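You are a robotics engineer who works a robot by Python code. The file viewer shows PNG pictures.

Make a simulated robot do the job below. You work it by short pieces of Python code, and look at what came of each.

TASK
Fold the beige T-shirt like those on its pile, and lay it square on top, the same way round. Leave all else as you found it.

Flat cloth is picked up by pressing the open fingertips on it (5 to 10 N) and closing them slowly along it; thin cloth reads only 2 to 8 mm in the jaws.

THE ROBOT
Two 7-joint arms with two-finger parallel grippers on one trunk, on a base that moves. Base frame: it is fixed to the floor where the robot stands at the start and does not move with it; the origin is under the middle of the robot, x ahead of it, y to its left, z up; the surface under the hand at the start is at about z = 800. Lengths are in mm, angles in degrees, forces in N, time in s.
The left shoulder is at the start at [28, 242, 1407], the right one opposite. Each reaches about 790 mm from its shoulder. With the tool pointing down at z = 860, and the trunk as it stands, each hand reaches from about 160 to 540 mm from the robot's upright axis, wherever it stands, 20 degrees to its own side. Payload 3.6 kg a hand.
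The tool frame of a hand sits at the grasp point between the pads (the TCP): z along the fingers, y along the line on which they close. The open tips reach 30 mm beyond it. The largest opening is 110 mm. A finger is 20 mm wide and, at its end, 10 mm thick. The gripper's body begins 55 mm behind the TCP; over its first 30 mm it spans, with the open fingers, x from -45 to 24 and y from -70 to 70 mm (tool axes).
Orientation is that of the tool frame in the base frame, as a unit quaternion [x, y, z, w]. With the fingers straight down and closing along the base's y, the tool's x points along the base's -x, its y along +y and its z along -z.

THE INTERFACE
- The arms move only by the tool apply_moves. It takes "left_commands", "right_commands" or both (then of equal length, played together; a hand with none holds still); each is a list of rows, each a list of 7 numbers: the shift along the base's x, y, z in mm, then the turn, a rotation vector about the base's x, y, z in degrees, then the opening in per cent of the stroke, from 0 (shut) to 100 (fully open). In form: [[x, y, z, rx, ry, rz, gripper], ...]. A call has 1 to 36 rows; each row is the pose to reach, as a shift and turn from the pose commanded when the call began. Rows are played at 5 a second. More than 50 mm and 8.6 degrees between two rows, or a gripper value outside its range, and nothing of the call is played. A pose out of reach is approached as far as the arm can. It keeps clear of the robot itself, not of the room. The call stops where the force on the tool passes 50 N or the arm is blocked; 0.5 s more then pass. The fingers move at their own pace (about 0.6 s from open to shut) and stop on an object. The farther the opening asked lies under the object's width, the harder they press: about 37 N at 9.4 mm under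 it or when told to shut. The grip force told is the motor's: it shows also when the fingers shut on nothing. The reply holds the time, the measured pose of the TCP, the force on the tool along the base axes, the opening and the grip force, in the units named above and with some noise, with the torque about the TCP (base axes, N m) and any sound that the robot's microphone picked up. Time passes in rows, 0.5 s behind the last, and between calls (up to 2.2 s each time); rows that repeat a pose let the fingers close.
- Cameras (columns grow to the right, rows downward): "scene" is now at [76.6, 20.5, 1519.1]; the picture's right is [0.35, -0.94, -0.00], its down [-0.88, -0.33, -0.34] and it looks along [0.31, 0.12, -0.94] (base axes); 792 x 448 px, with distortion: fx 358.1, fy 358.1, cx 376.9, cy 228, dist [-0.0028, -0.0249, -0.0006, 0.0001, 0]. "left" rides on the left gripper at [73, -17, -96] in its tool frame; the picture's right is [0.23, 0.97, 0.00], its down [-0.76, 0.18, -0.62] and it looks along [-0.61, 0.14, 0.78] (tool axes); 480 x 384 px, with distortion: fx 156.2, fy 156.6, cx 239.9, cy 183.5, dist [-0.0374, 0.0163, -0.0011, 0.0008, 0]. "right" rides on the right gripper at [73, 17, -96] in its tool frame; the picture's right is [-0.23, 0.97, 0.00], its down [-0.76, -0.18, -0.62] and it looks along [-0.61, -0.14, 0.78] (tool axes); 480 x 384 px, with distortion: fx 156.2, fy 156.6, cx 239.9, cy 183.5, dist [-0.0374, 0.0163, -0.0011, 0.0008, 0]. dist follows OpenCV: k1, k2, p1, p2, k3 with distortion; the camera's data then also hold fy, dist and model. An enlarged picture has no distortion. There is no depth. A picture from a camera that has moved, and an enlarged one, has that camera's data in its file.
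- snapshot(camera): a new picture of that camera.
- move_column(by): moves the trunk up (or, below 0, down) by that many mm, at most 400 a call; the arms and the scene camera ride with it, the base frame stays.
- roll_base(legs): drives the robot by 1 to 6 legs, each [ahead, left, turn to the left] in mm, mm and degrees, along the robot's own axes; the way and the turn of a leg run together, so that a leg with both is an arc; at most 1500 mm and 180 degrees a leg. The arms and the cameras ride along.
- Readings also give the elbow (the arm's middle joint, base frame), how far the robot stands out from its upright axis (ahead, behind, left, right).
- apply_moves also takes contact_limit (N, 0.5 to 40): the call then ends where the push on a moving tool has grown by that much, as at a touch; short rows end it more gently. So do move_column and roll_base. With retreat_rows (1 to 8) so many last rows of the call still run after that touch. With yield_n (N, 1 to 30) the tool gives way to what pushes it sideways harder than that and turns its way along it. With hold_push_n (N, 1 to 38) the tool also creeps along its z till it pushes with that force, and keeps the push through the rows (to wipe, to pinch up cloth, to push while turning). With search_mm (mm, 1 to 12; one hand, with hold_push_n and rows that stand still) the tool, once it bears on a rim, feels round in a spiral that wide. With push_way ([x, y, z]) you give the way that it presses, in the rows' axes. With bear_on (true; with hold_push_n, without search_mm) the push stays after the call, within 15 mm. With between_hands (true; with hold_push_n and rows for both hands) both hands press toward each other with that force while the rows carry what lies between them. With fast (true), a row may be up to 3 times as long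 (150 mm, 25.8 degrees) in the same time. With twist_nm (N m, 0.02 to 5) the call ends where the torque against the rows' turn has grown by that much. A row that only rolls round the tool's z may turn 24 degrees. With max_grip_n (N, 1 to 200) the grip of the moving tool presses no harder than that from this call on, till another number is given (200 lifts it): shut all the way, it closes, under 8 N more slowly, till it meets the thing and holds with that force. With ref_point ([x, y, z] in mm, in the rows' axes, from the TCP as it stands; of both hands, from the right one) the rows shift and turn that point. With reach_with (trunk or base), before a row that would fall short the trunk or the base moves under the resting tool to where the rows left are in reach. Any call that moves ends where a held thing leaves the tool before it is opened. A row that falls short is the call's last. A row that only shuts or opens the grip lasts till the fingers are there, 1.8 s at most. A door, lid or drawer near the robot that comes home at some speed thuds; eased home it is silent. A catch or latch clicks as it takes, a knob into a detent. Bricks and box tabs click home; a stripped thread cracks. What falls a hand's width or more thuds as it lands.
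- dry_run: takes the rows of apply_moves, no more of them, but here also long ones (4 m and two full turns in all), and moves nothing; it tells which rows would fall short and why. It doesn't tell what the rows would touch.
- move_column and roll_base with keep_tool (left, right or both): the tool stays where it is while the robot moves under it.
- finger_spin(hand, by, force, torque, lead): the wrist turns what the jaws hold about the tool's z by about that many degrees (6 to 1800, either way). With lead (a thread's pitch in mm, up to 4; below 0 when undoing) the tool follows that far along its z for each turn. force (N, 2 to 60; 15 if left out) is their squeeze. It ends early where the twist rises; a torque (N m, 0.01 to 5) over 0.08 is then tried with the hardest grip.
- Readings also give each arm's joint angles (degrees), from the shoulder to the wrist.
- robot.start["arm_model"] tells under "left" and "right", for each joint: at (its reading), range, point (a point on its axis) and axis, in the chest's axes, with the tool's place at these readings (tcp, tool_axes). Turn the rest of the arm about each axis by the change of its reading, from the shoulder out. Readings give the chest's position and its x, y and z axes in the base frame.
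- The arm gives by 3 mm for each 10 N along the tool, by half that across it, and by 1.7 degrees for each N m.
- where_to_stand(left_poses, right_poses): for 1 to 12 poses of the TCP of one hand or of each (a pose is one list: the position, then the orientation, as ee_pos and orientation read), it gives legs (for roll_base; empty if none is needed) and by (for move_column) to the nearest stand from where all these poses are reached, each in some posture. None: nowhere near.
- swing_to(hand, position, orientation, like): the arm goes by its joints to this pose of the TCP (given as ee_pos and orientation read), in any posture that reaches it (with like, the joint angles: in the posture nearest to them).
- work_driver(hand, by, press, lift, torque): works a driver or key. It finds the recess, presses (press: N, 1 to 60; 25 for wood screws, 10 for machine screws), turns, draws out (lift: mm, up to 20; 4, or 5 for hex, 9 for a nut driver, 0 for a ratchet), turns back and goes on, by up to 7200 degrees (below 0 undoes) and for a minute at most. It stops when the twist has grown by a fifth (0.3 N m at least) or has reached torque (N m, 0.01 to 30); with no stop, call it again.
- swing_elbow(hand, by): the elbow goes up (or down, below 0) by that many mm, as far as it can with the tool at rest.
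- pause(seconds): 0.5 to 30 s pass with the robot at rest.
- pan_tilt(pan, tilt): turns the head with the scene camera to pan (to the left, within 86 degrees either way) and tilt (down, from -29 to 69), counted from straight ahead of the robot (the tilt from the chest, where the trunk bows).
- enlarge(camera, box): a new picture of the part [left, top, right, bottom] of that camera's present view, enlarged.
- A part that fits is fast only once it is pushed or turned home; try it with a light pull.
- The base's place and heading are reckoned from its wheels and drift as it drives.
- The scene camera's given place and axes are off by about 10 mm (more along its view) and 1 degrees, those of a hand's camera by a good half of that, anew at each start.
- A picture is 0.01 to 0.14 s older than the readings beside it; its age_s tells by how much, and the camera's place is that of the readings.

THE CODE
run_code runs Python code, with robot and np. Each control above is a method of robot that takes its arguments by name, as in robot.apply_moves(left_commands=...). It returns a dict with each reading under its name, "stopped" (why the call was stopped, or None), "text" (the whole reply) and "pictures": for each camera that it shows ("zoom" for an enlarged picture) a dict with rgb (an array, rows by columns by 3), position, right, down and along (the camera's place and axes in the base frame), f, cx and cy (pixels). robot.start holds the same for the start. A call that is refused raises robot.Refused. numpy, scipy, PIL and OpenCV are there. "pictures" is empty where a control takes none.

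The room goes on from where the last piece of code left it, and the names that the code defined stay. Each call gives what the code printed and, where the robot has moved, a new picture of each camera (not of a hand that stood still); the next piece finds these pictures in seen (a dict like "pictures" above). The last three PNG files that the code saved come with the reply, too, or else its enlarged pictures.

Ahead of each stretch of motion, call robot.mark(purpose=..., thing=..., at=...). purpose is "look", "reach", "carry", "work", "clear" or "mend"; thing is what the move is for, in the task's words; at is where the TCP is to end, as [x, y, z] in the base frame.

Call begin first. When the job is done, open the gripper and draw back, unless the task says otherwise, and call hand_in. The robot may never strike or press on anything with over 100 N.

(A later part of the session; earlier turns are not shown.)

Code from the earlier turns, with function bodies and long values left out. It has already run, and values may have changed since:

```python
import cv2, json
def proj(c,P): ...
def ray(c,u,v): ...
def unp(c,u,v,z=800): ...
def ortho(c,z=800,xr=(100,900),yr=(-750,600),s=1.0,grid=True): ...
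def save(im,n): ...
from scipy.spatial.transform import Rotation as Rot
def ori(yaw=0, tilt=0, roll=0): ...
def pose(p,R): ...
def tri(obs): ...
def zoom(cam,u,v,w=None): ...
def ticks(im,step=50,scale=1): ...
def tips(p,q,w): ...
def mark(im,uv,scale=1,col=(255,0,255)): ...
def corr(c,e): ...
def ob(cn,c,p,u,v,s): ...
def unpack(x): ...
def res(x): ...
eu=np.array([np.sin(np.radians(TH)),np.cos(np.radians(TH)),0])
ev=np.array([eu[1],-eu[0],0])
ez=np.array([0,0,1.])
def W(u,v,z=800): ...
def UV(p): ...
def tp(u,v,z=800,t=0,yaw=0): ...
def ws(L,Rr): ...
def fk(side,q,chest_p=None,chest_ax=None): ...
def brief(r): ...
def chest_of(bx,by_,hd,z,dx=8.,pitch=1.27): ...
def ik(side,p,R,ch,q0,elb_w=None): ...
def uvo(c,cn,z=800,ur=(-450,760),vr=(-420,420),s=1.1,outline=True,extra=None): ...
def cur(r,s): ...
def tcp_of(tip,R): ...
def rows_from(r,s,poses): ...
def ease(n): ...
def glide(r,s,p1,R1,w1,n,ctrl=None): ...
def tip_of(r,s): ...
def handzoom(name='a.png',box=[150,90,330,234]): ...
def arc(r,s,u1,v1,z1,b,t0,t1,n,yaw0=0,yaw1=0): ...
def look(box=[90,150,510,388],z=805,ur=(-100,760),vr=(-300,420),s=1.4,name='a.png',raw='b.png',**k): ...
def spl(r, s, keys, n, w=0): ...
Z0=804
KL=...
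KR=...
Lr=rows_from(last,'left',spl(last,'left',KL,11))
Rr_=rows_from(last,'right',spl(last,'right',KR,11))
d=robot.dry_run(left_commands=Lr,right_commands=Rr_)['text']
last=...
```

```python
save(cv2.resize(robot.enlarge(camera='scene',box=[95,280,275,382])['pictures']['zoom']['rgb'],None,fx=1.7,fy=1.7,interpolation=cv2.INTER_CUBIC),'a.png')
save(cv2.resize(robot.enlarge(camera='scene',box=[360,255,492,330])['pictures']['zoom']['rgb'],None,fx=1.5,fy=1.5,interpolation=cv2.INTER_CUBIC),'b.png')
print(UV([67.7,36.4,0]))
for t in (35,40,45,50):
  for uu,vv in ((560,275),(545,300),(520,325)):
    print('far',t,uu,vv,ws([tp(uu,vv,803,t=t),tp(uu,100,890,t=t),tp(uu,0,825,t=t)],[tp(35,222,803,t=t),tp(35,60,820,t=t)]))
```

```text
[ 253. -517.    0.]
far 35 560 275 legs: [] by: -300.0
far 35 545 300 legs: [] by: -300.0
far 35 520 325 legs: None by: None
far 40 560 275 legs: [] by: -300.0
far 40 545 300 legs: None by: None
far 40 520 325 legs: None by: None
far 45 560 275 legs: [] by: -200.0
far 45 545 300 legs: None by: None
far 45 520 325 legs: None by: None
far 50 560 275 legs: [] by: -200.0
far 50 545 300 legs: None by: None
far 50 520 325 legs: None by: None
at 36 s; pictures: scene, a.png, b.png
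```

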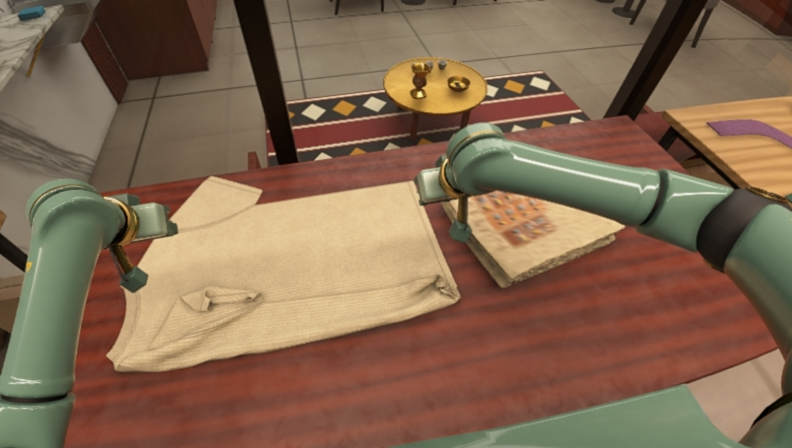

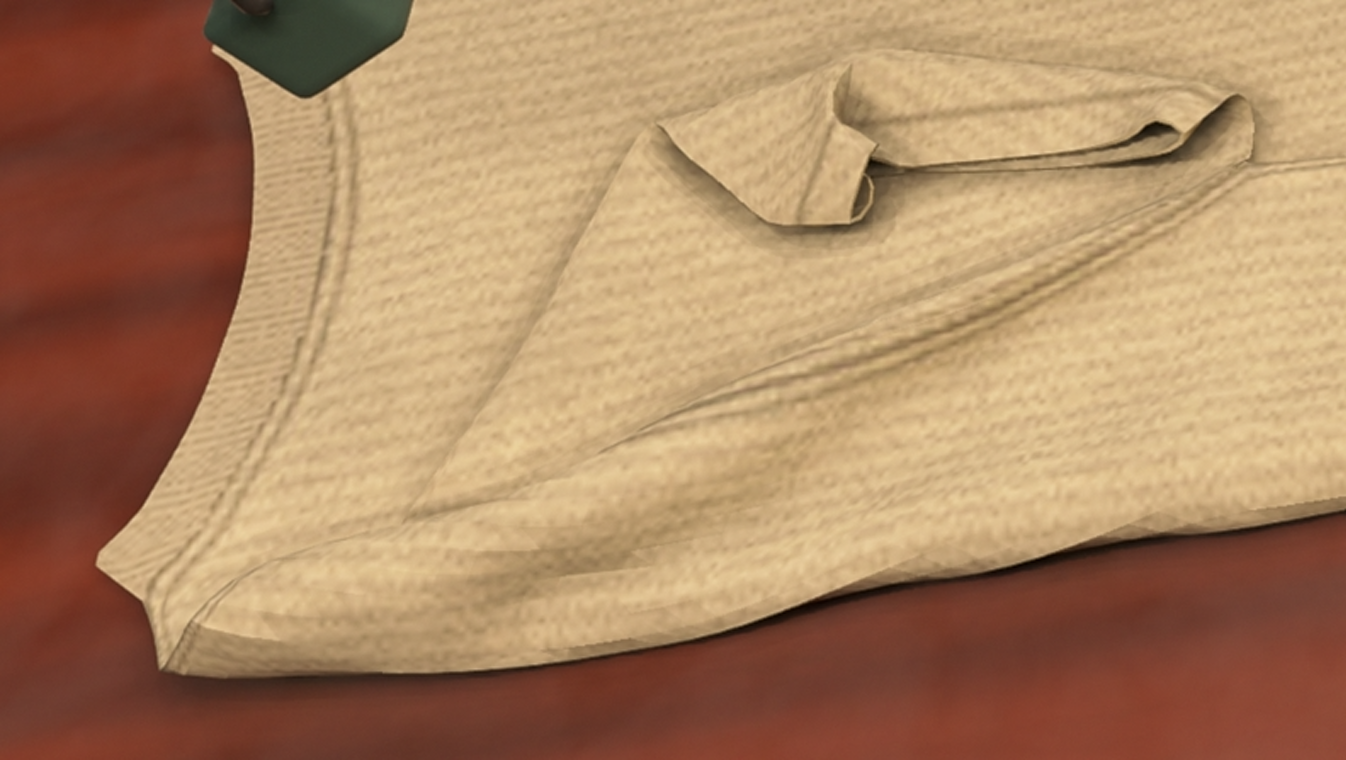

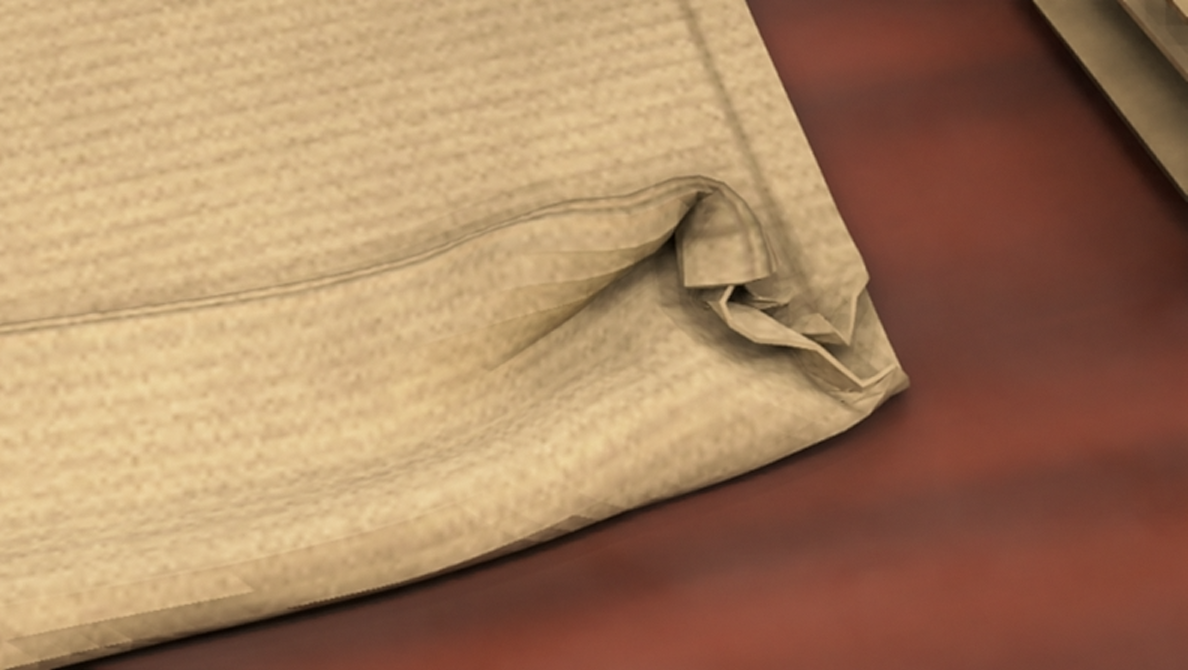

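```python
robot.mark(purpose='reach',thing='far sleeve and hem corner of the beige T-shirt',at=list(W(530,295,828)))
r=robot.move_column(by=-295,keep_tool='both'); brief(r); last=r
```

```text
t 41.3 stopped the arm was blocked (the scanner: something stands in the trunk's way); the commanded pose is now the measured one
left pos [ 642.2  236.5 1003.7] uv [ 534.9   22.1 1003.7] F [-0.2, 1.2, -0.3] w 36.5 g 0.0 elb [440.3, 425.7, 946.9] q [60.9, 42.5, -16.3, 124.8, 117.4, -157.3, 107.7]
right pos [ 542.3 -250.  1006. ] uv [  39.    -5.7 1006. ] F [-0.2, 0.8, -0.5] w 35.4 g 0.0 elb [310.0, -471.7, 1072.2] q [98.0, 47.9, -65.6, 124.0, 110.7, -122.0, 109.1]
robot x, y, heading [67.7, 36.4, -10.5]; chest position [151.7, 22.1, 1093.6]; chest axes [[0.9525, -0.1806, -0.2452], [0.1863, 0.9825, 0.0], [0.2409, -0.0457, 0.9695]]; stands out [557.0, 325.0, 524.0, 527.0]; trunk travel left (down, up) [-205.0, 558.0]; 
>> stops so far: 1
>> stopped: the arm was blocked (the scanner: something stands in the trunk's way); the commanded pose is now the measured one
at 41 s; pictures: scene
```

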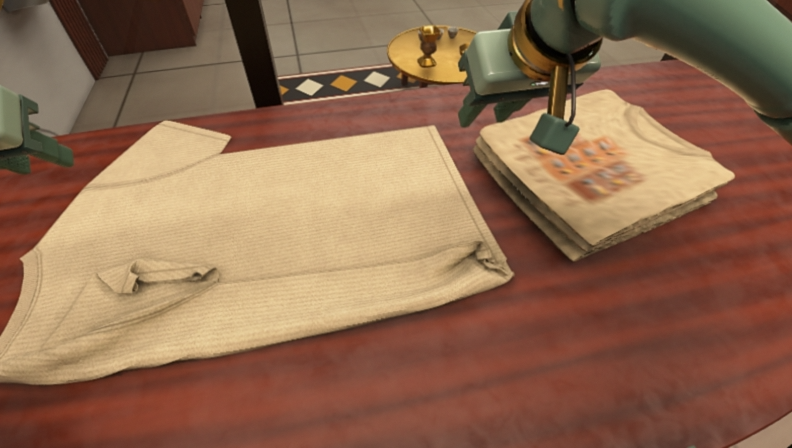

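```python
save(uvo(seen['scene'],'scene',z=803,ur=(-100,760),vr=(-300,420),s=1.3),'b.png')
KL=[(0,0,0,0,34,0,36),(4,533,170,950,40,0,36),(8,530,290,860,45,0,36),(10,530,317,822,45,0,36)]
KR=[(0,0,0,0,30,0,35),(4,36,115,955,30,0,30),(8,32,208,865,30,0,29),(10,31,229,820,30,0,29)]
Lr=rows_from(last,'left',spl(last,'left',KL,12)); Rr_=rows_from(last,'right',spl(last,'right',KR,12))
d=robot.dry_run(left_commands=Lr,right_commands=Rr_)['text']; print(d)
P=tp(530,319,808,t=45); p0,Ra=cur(last,'left')
print(robot.dry_run(left_commands=Lr+rows_from(last,'left',[(np.array(P[:3]),Rot.from_quat(P[3:]),36)]))['text'])
```

```text
every row is in reach
every row is in reach
at 41 s; pictures: scene, b.png
```

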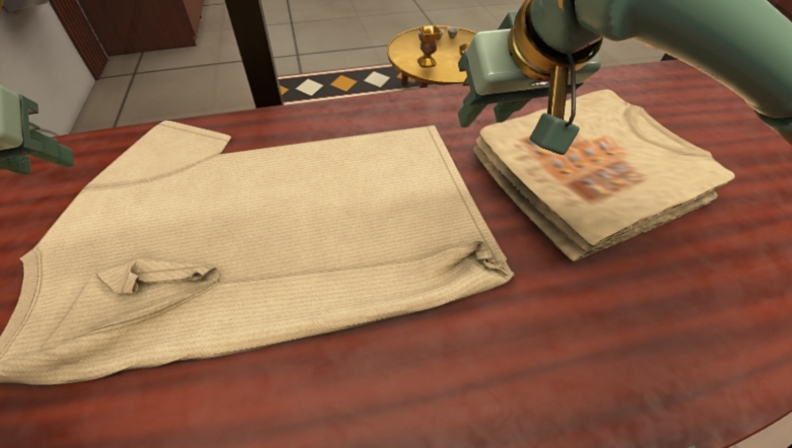

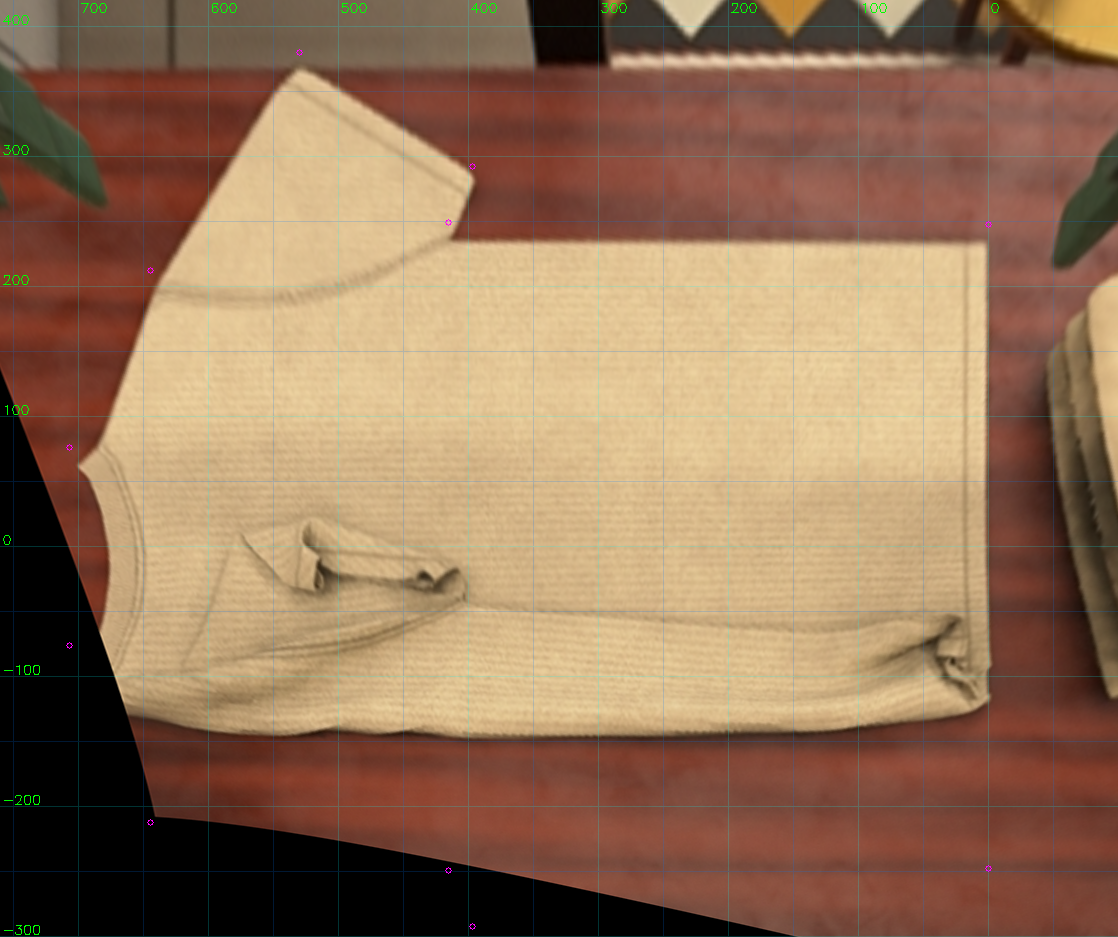

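```python
robot.mark(purpose='reach',thing='far sleeve and hem corner of the beige T-shirt',at=list(W(530,297,830)))
r=robot.apply_moves(left_commands=Lr,right_commands=Rr_); brief(r); last=r
ims=[]
for s,(u,v),hw in (('left',(530,312),18),('right',(31,225),14.5)):
    z=robot.enlarge(camera=s,box=[140,70,340,230])['pictures']['zoom']
    print(s,UV(tip_of(r,s)))
    ims.append(uvo(z,s,z=803,ur=(u-90,u+90),vr=(v-80,v+80),s=4,outline=False,extra=[(u+a,v) for a in(-hw-10,-hw,hw,hw+10)]))
save(np.hstack(ims),'a.png')
```

```text
t 44.8 stopped None
left pos [913.4 192.1 843.3] uv [530.6 296.9 843.3] F [0.7, 0.6, 0.2] w 36.5 g 0.0 elb [501.0, 275.9, 960.7] q [74.0, 16.5, -26.8, 45.0, 41.6, -64.3, 27.6]
right pos [ 759.1 -288.8  846.8] uv [ 32.3 214.5 846.8] F [0.4, 0.7, -1.4] w 29.9 g 0.0 elb [386.4, -360.7, 989.6] q [82.7, 21.0, -61.3, 60.7, 70.8, -84.7, 57.2]
robot x, y, heading [67.7, 36.4, -10.5]; chest position [152.9, 21.6, 1091.5]; chest axes [[0.9522, -0.1806, -0.2463], [0.1863, 0.9825, 0.0], [0.242, -0.0459, 0.9692]]; stands out [834.0, 325.0, 385.0, 408.0]; trunk travel left (down, up) [-205.0, 558.0]; 
>> left joints allow a turn about the tool's z of: [210.0, -200.0]
>> right joints allow a turn about the tool's z of: [120.0, -230.0]
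>> stops so far: 1
left [530.6 318.  822. ]
right [ 32.  229.5 820.8]
at 45 s; pictures: scene, right, left, a.png
```

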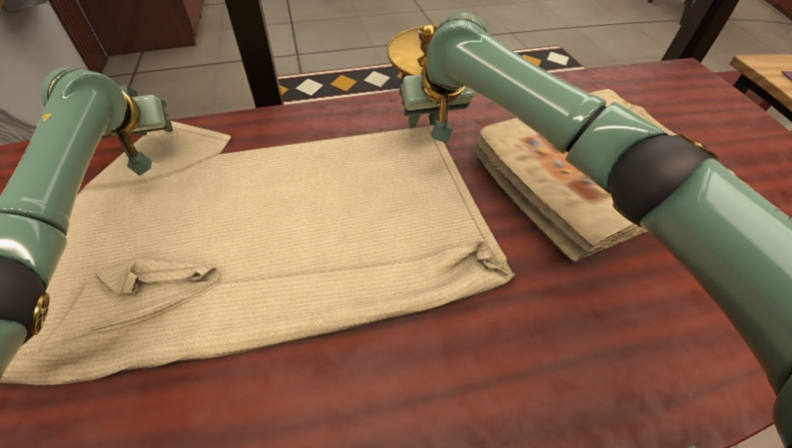

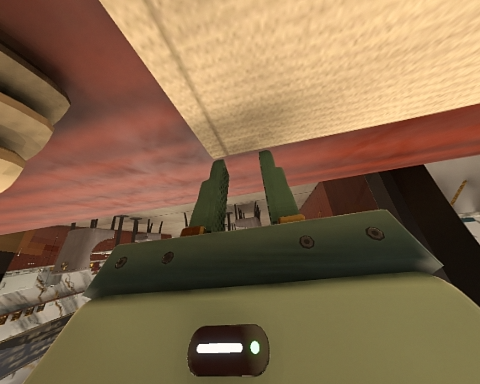

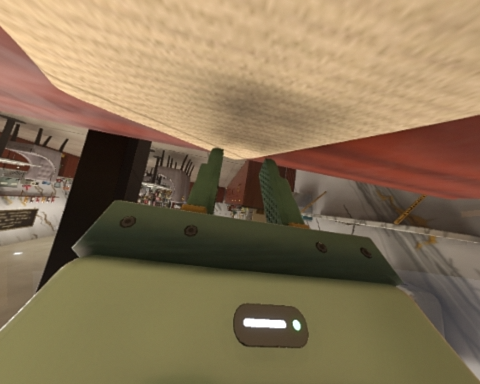

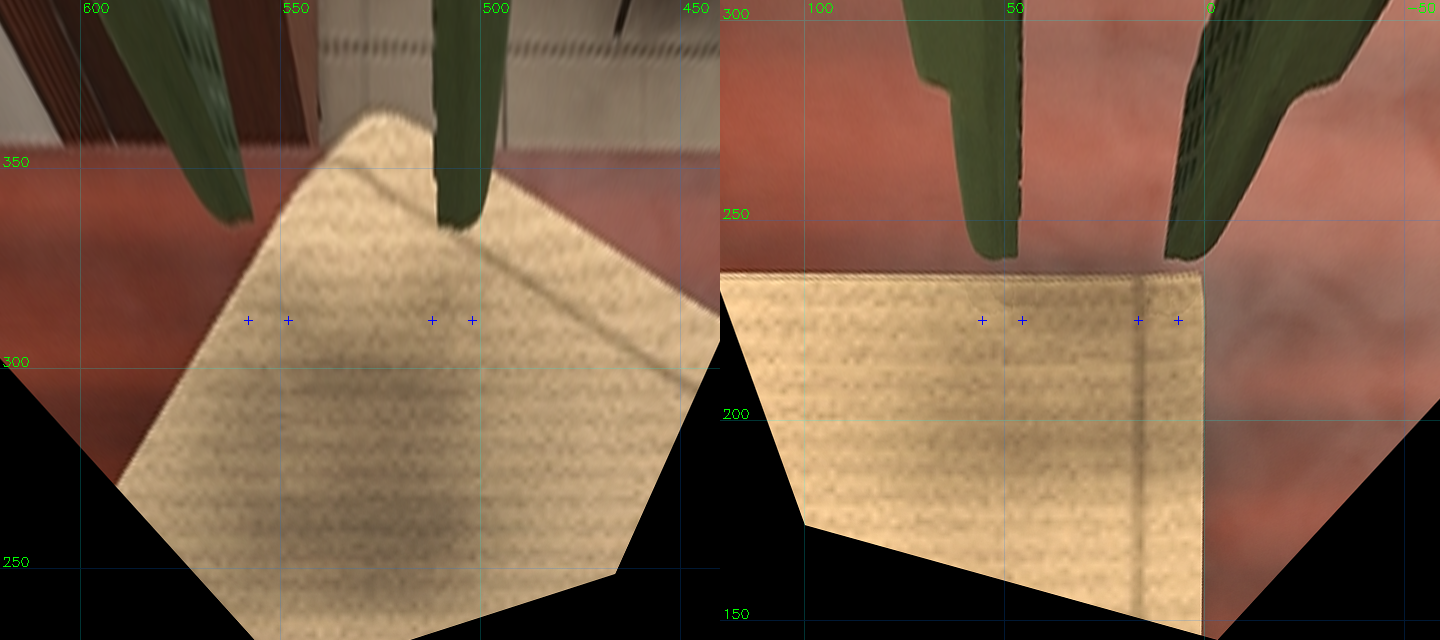

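```python
def pinch(dl,dr,wl,wr,sl=np.zeros(3),sr=np.zeros(3),force=7,nh=3,nc=6):
    # dl,dr: way down ; sl,sr: unit way the hand shifts (half the closing) so that one finger stays put
    out=[]
    for d,w,s in((dl,wl,sl),(dr,wr,sr)):
        if d is None: out.append(None); continue
        R=[list(d*a)+[0,0,0,w/1.1] for a in[.6,1]+[1]*nh]
        for k in range(1,nc+1):
            ww=w+(5-w)*k/nc; R.append(list(d+s*(w-ww)/2)+[0,0,0,ww/1.1])
        R+=[list(d+s*(w-5)/2)+[0,0,0,0]]*3
        out.append([[float(a) for a in x] for x in R])
    kw={k:v for k,v in zip(('left_commands','right_commands'),out) if v is not None}
    r=robot.apply_moves(hold_push_n=force,push_way=[0,0,-1],**kw); brief(r)
    for s in('left','right'): print(s,UV(tip_of(r,s)))
    return r
last=pinch(-12*ez-3*eu,-13*ez-1.5*eu+2*ev,36,30,sr=eu)
handzoom()
```

```text
t 52.6 stopped None
left pos [913.1 188.  830.3] uv [526.5 297.2 830.3] F [-1.3, -0.2, 6.5] w 3.1 g 37.2 elb [499.8, 274.7, 955.2] q [73.6, 15.7, -27.1, 42.8, 40.7, -61.3, 26.5]
right pos [ 761.  -279.4  833.1] uv [ 41.9 215.  833.1] F [-0.8, 0.3, 7.1] w 3.4 g 5.4 elb [391.2, -346.4, 984.4] q [81.7, 19.1, -61.4, 58.5, 68.8, -82.4, 56.4]
robot x, y, heading [67.7, 36.4, -10.5]; chest position [149.8, 22.3, 1091.7]; chest axes [[0.9527, -0.1806, -0.2446], [0.1863, 0.9825, 0.0002], [0.2403, -0.0457, 0.9696]]; stands out [834.0, 325.0, 381.0, 398.0]; trunk travel left (down, up) [-205.0, 558.0]; 
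>> left joints allow a turn about the tool's z of: [210.0, -200.0]
>> right joints allow a turn about the tool's z of: [120.0, -230.0]
>> stops so far: 1
left [526.5 318.4 809.1]
right [ 41.8 230.  807.1]
at 53 s; pictures: scene, right, left, a.png
```

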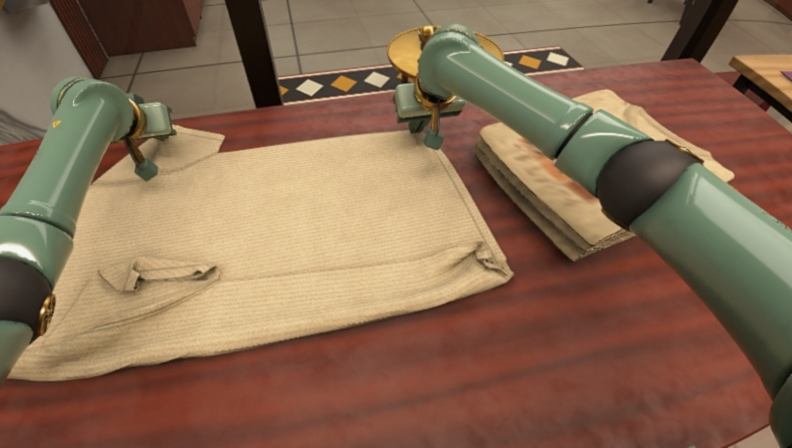

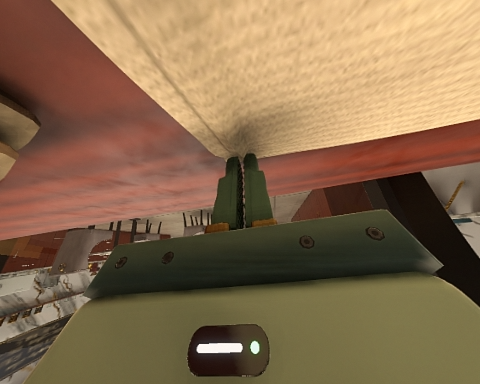

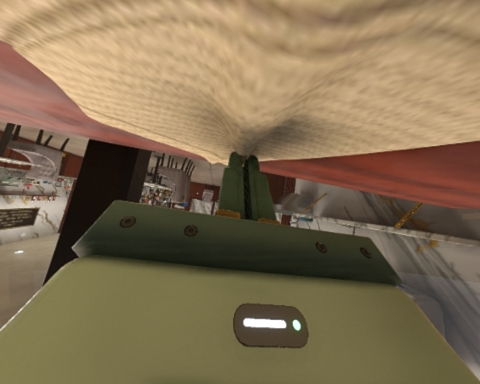

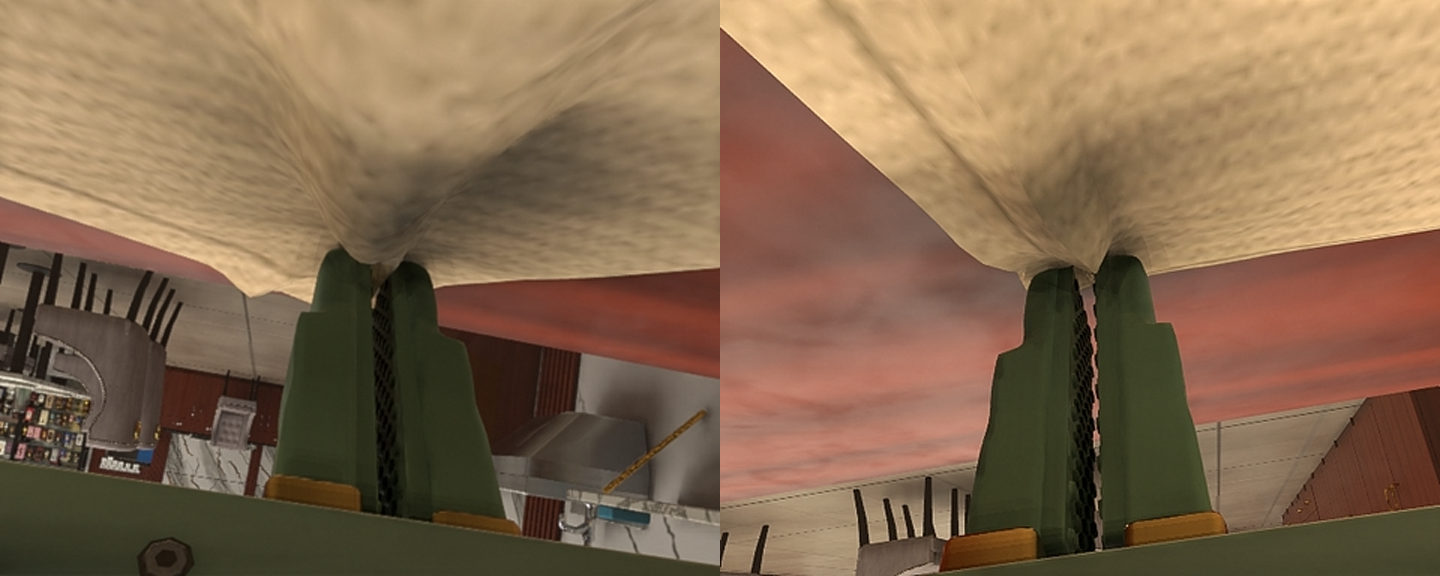

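```python
robot.mark(purpose='look',thing='shoulders of the beige T-shirt',at=list(last['left_ee_pos']))
r=robot.pan_tilt(pan=8,tilt=52); brief(r); last=r
Z=look(box=[40,60,700,433],z=803)
```

```text
t 53.8 stopped None
left pos [913.1 188.  830.3] uv [526.5 297.2 830.3] F [-1.3, -0.1, 6.3] w 3.1 g 37.3 elb [499.8, 274.7, 955.2] q [73.6, 15.7, -27.1, 42.8, 40.7, -61.3, 26.5]
right pos [ 761.  -279.4  833.1] uv [ 41.9 215.  833.1] F [-0.7, -1.1, 7.6] w 3.4 g 5.5 elb [391.2, -346.4, 984.4] q [81.7, 19.1, -61.4, 58.5, 68.8, -82.4, 56.4]
robot x, y, heading [67.7, 36.4, -10.5]; chest position [149.8, 22.3, 1091.6]; chest axes [[0.9527, -0.1806, -0.2446], [0.1863, 0.9825, 0.0002], [0.2403, -0.0457, 0.9696]]; stands out [834.0, 325.0, 381.0, 398.0]; trunk travel left (down, up) [-205.0, 558.0]; 
>> stops so far: 1
at 54 s; pictures: scene, a.png, b.png
```

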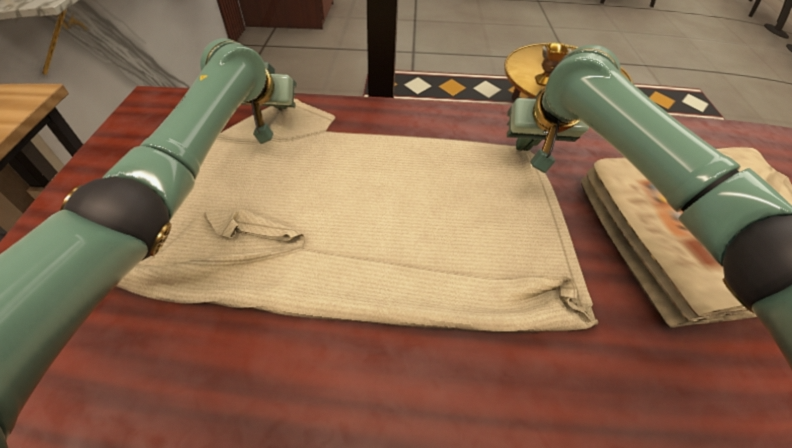

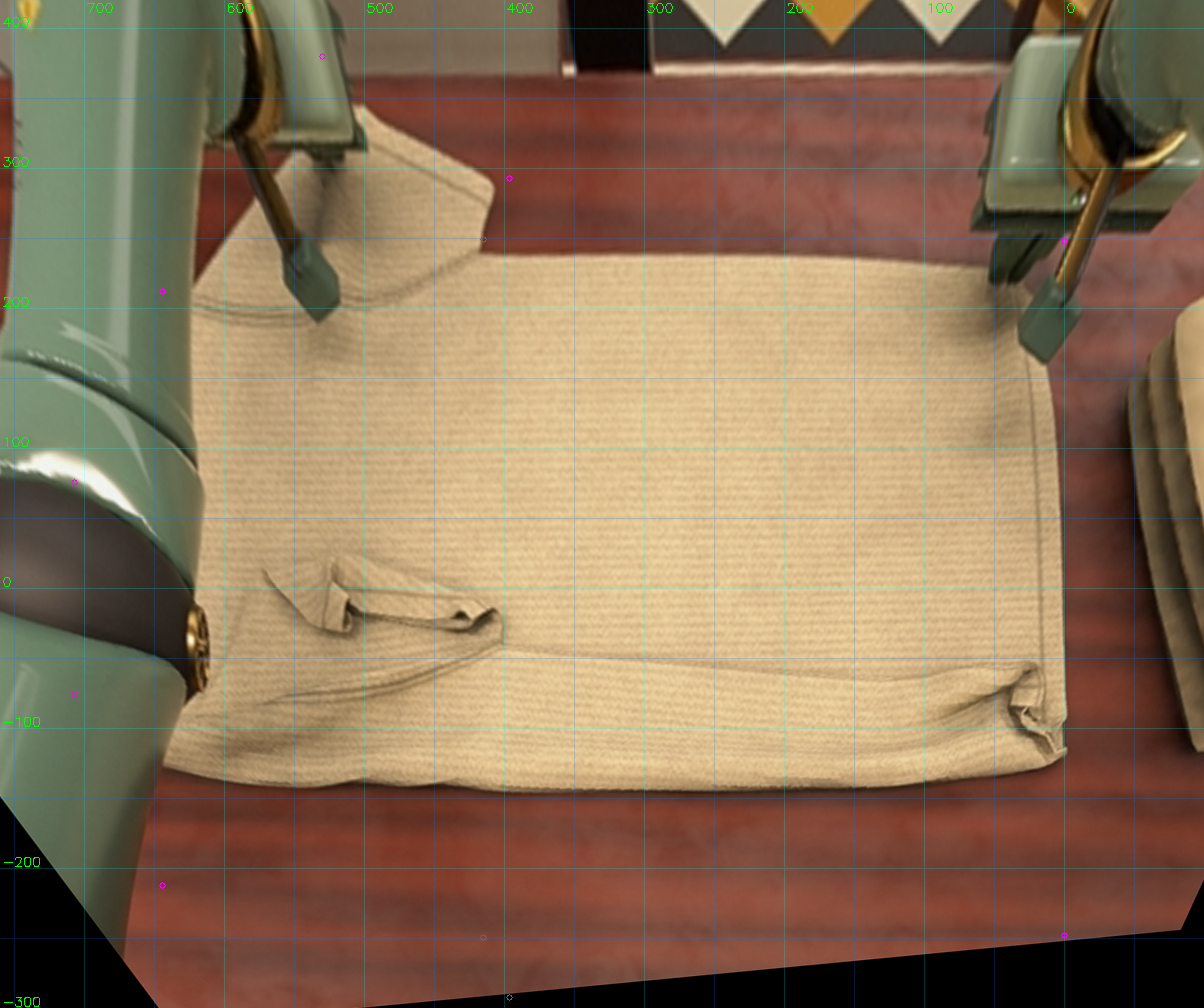

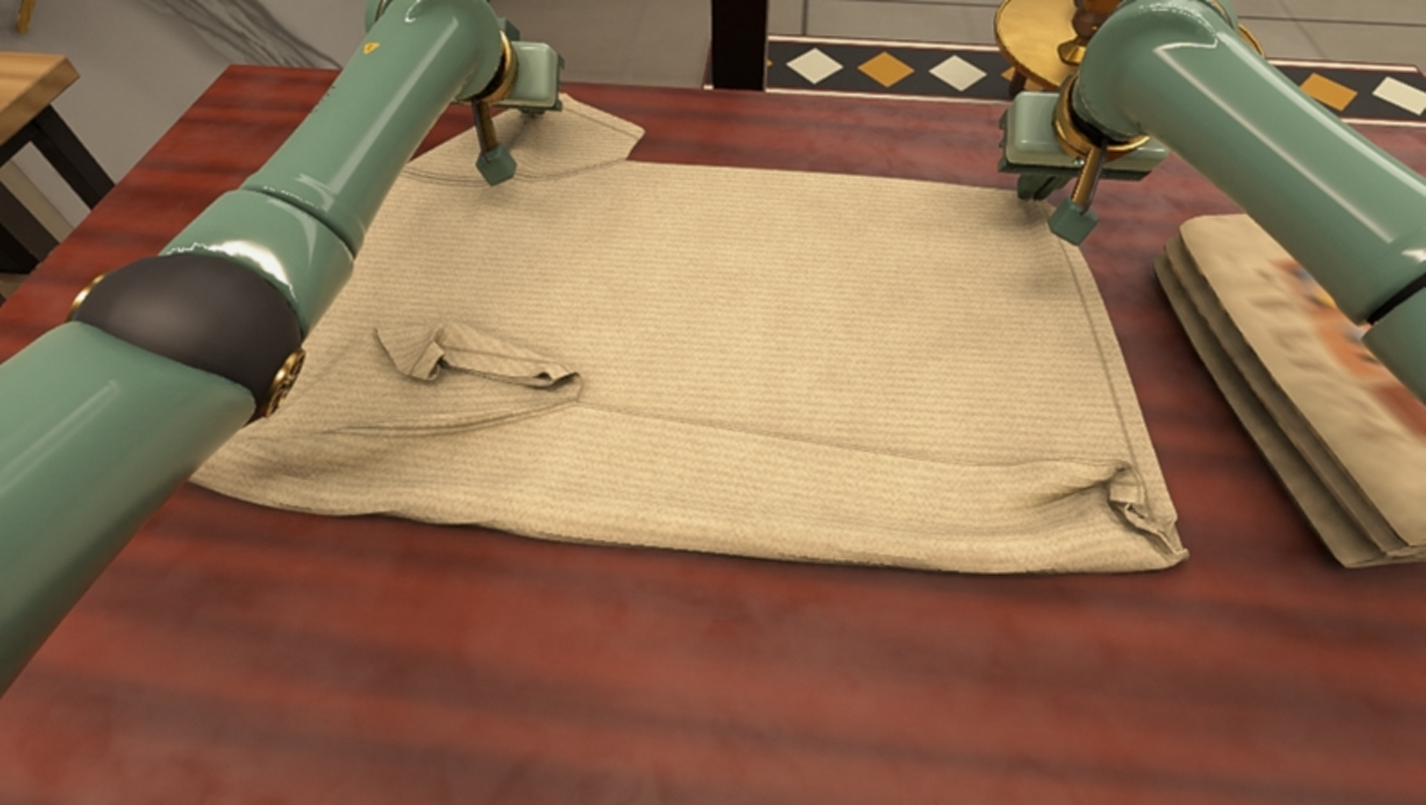

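```python
robot.mark(purpose='work',thing='fold the far side of the beige T-shirt in',at=list(W(528,-5,858)))
r=robot.swing_elbow(hand='left',by=65); brief(r); last=r
KL=[(0,0,0,0,45,0),(2,527,305,Z0+38,45,0),(5,528,262,Z0+72,45,0),(9,529,185,Z0+85,45,0),(13,529,113,Z0+76,45,0),(16,529,73,Z0+63,45,0),(18,529,62,Z0+57,45,0)]
KR=[(0,0,0,0,30,0),(2,42,229,Z0+12,30,0),(5,43,221,Z0+27,31,0),(9,44,190,Z0+45,34,0),(13,45,142,Z0+45,38,0),(16,45,110,Z0+38,40,0),(18,45,101,Z0+34,41,0)]
Lr=rows_from(last,'left',spl(last,'left',KL,18)); Rr_=rows_from(last,'right',spl(last,'right',KR,18))
d=robot.dry_run(left_commands=Lr,right_commands=Rr_)['text']; print(d)
if d.startswith('every') and last['left_elbow'][2]>1000 and last['left_width']<5:
    r=robot.apply_moves(left_commands=Lr,right_commands=Rr_); brief(r); last=r
    for s in('left','right'): print(s,UV(tip_of(r,s)))
    Z=look(box=[40,60,700,433],z=805); handzoom('c.png',box=[0,0,480,384])
```

```text
t 55.3 stopped None
left pos [913.1 188.  830.3] uv [526.5 297.2 830.3] F [-1.2, -0.2, 7.1] w 3.1 g 37.4 elb [513.2, 311.0, 1013.7] q [89.0, 26.1, -81.8, 42.9, 70.6, -46.0, 42.1]
right pos [ 760.9 -279.4  833.1] uv [ 41.8 214.9 833.1] F [-0.6, -0.4, 5.7] w 3.4 g 4.7 elb [391.2, -346.4, 984.4] q [81.7, 19.1, -61.4, 58.5, 68.8, -82.4, 56.4]
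robot x, y, heading [67.7, 36.4, -10.5]; chest position [149.8, 22.2, 1091.5]; chest axes [[0.9526, -0.1806, -0.2447], [0.1863, 0.9825, 0.0002], [0.2404, -0.0458, 0.9696]]; stands out [834.0, 325.0, 416.0, 398.0]; trunk travel left (down, up) [-205.0, 558.0]; 
>> stops so far: 1
every row is in reach
t 59.3 stopped None
left pos [658.7 229.  877. ] uv [529.9  39.5 877. ] F [-0.4, -0.6, 0.5] w 3.1 g 37.7 elb [397.6, 507.4, 1049.0] q [87.7, 68.8, -86.4, 127.3, 57.8, -78.0, 94.7]
right pos [ 629.9 -256.7  857.3] uv [ 45.2  82.  857.3] F [0.0, 0.3, 0.2] w 2.9 g 3.5 elb [304.6, -440.4, 951.4] q [69.2, 40.4, -61.5, 110.1, 61.2, -95.7, 86.5]
robot x, y, heading [67.7, 36.4, -10.5]; chest position [153.4, 22.4, 1090.8]; chest axes [[0.952, -0.1806, -0.2472], [0.1863, 0.9825, -0.0001], [0.2429, -0.046, 0.969]]; stands out [639.0, 325.0, 587.0, 497.0]; trunk travel left (down, up) [-205.0, 558.0]; 
>> left joints allow a turn about the tool's z of: [280.0, -80.0]
>> right joints allow a turn about the tool's z of: [140.0, -290.0]
>> stops so far: 1
left [529.8  60.5 855.6]
right [ 45.2 101.5 834.5]
at 62 s; pictures: scene, right, left, a.png, b.png, c.png
```

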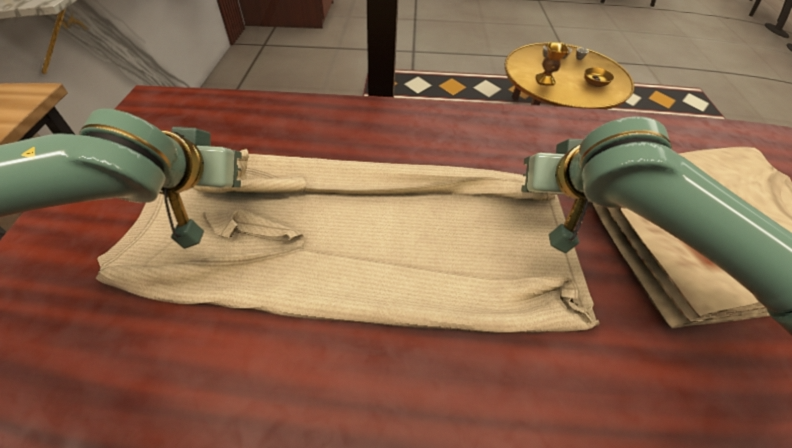

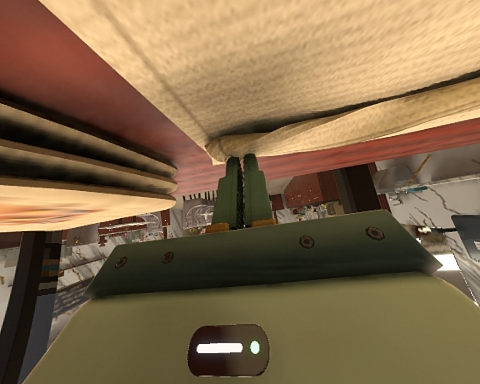

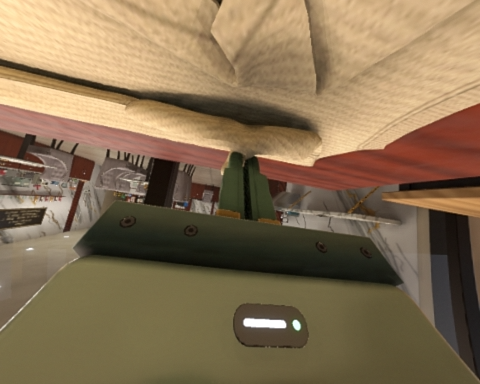

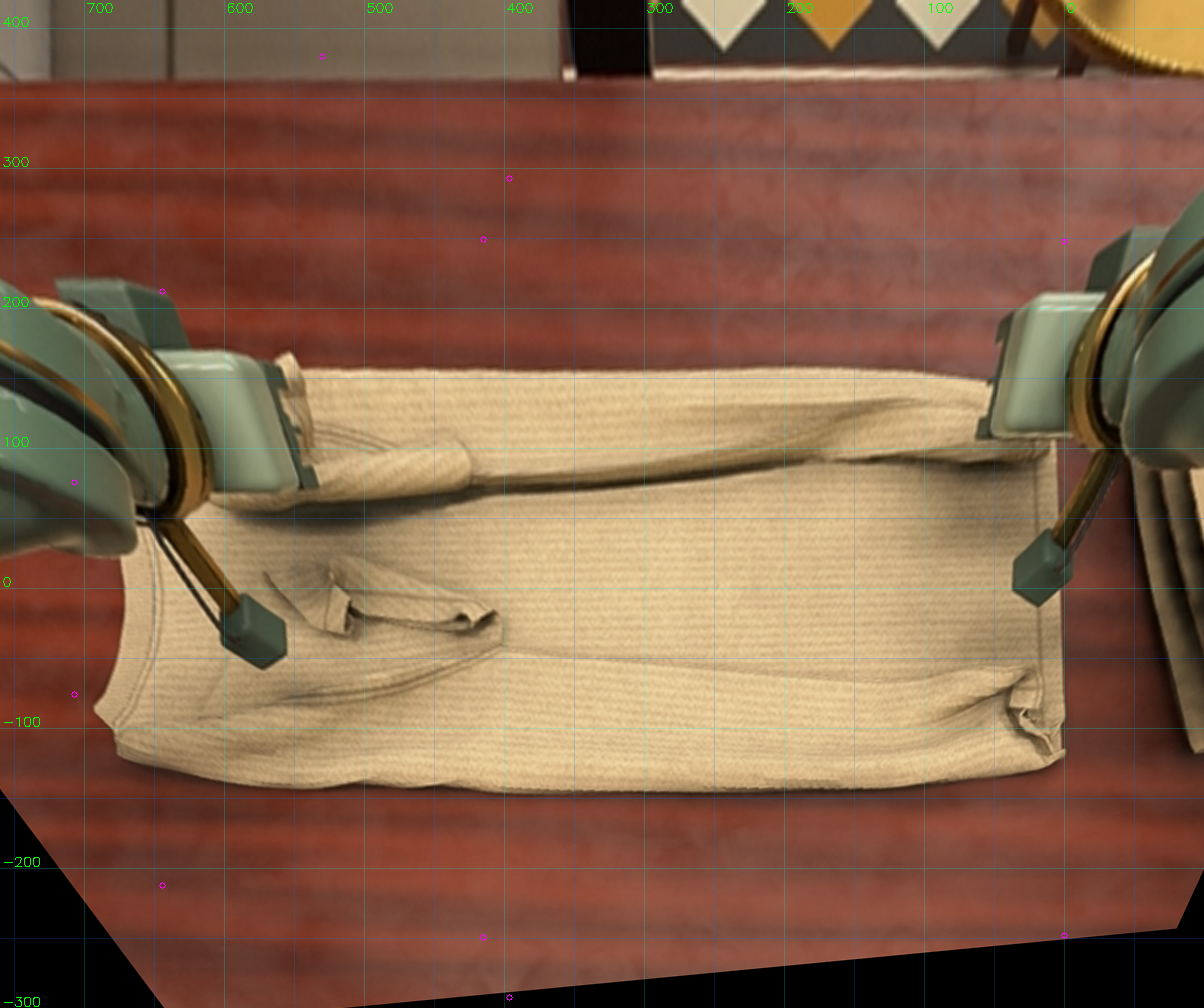

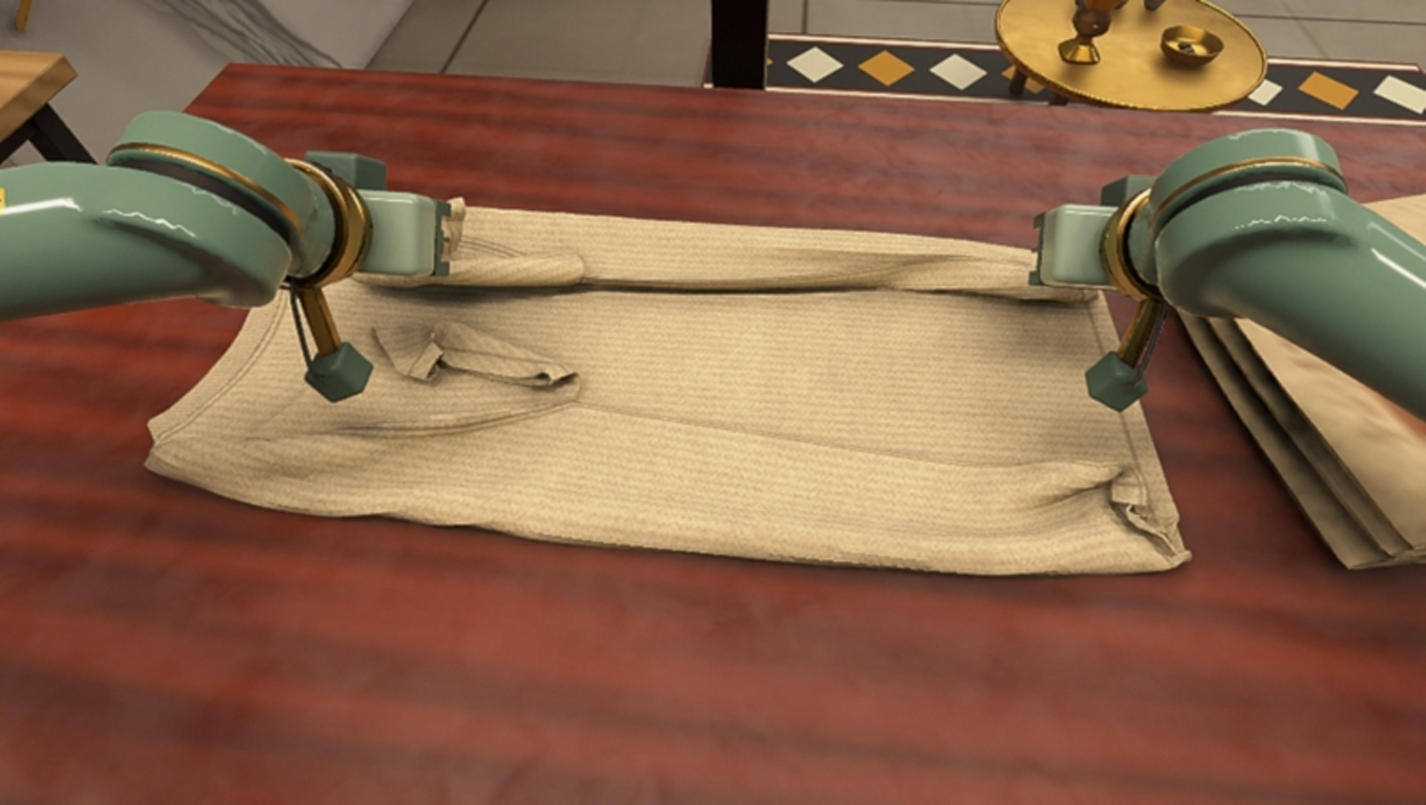

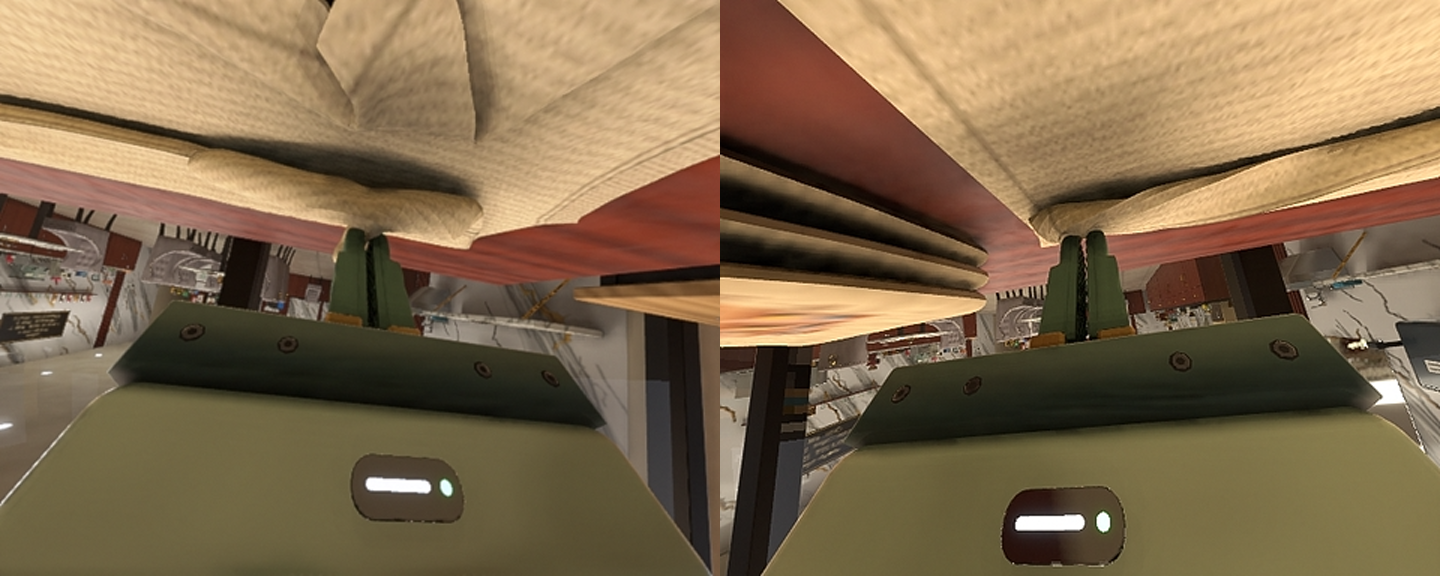

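```python
KL=[(0,0,0,0,45,0),(2,529,48,Z0+47,45,0),(5,528,25,Z0+35,46,0),(7,528,19,Z0+32,46,0)]
KR=[(0,0,0,0,41,0),(2,46,90,Z0+27,41,0),(5,47,70,Z0+19,42,0),(7,47,65,Z0+17,42,0)]
Lr=rows_from(last,'left',spl(last,'left',KL,6)); Rr_=rows_from(last,'right',spl(last,'right',KR,6))
d=robot.dry_run(left_commands=Lr,right_commands=Rr_)['text']; print(d)
if d.startswith('every'):
    r=robot.apply_moves(left_commands=Lr,right_commands=Rr_); brief(r); last=r
    for s in('left','right'): print(s,UV(tip_of(r,s)))
    Z=look(box=[40,60,700,433],z=808); handzoom('c.png',box=[90,20,400,268])
```

```text
every row is in reach
t 65.1 stopped None
left pos [617.9 233.1 855.6] uv [528.   -1.4 855.6] F [0.7, -0.3, -0.4] w 3.1 g 36.8 elb [382.4, 517.8, 1043.0] q [82.1, 72.3, -88.0, 135.2, 48.4, -79.8, 102.5]
right pos [ 594.5 -250.3  842.5] uv [ 46.3  46.  842.5] F [1.0, -0.7, -0.4] w 2.9 g 4.4 elb [281.6, -453.6, 944.8] q [65.6, 43.8, -63.7, 118.4, 56.8, -97.0, 92.5]
robot x, y, heading [67.7, 36.4, -10.5]; chest position [152.4, 22.0, 1091.6]; chest axes [[0.9522, -0.1806, -0.2465], [0.1863, 0.9825, -0.0001], [0.2422, -0.0459, 0.9691]]; stands out [602.0, 325.0, 593.0, 511.0]; trunk travel left (down, up) [-205.0, 558.0]; 
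>> left joints allow a turn about the tool's z of: [290.0, -70.0]
>> right joints allow a turn about the tool's z of: [140.0, -300.0]
>> stops so far: 1
left [528.1  20.1 834.8]
right [ 46.3  66.1 820.2]
at 65 s; pictures: scene, right, left, a.png, b.png, c.png
```

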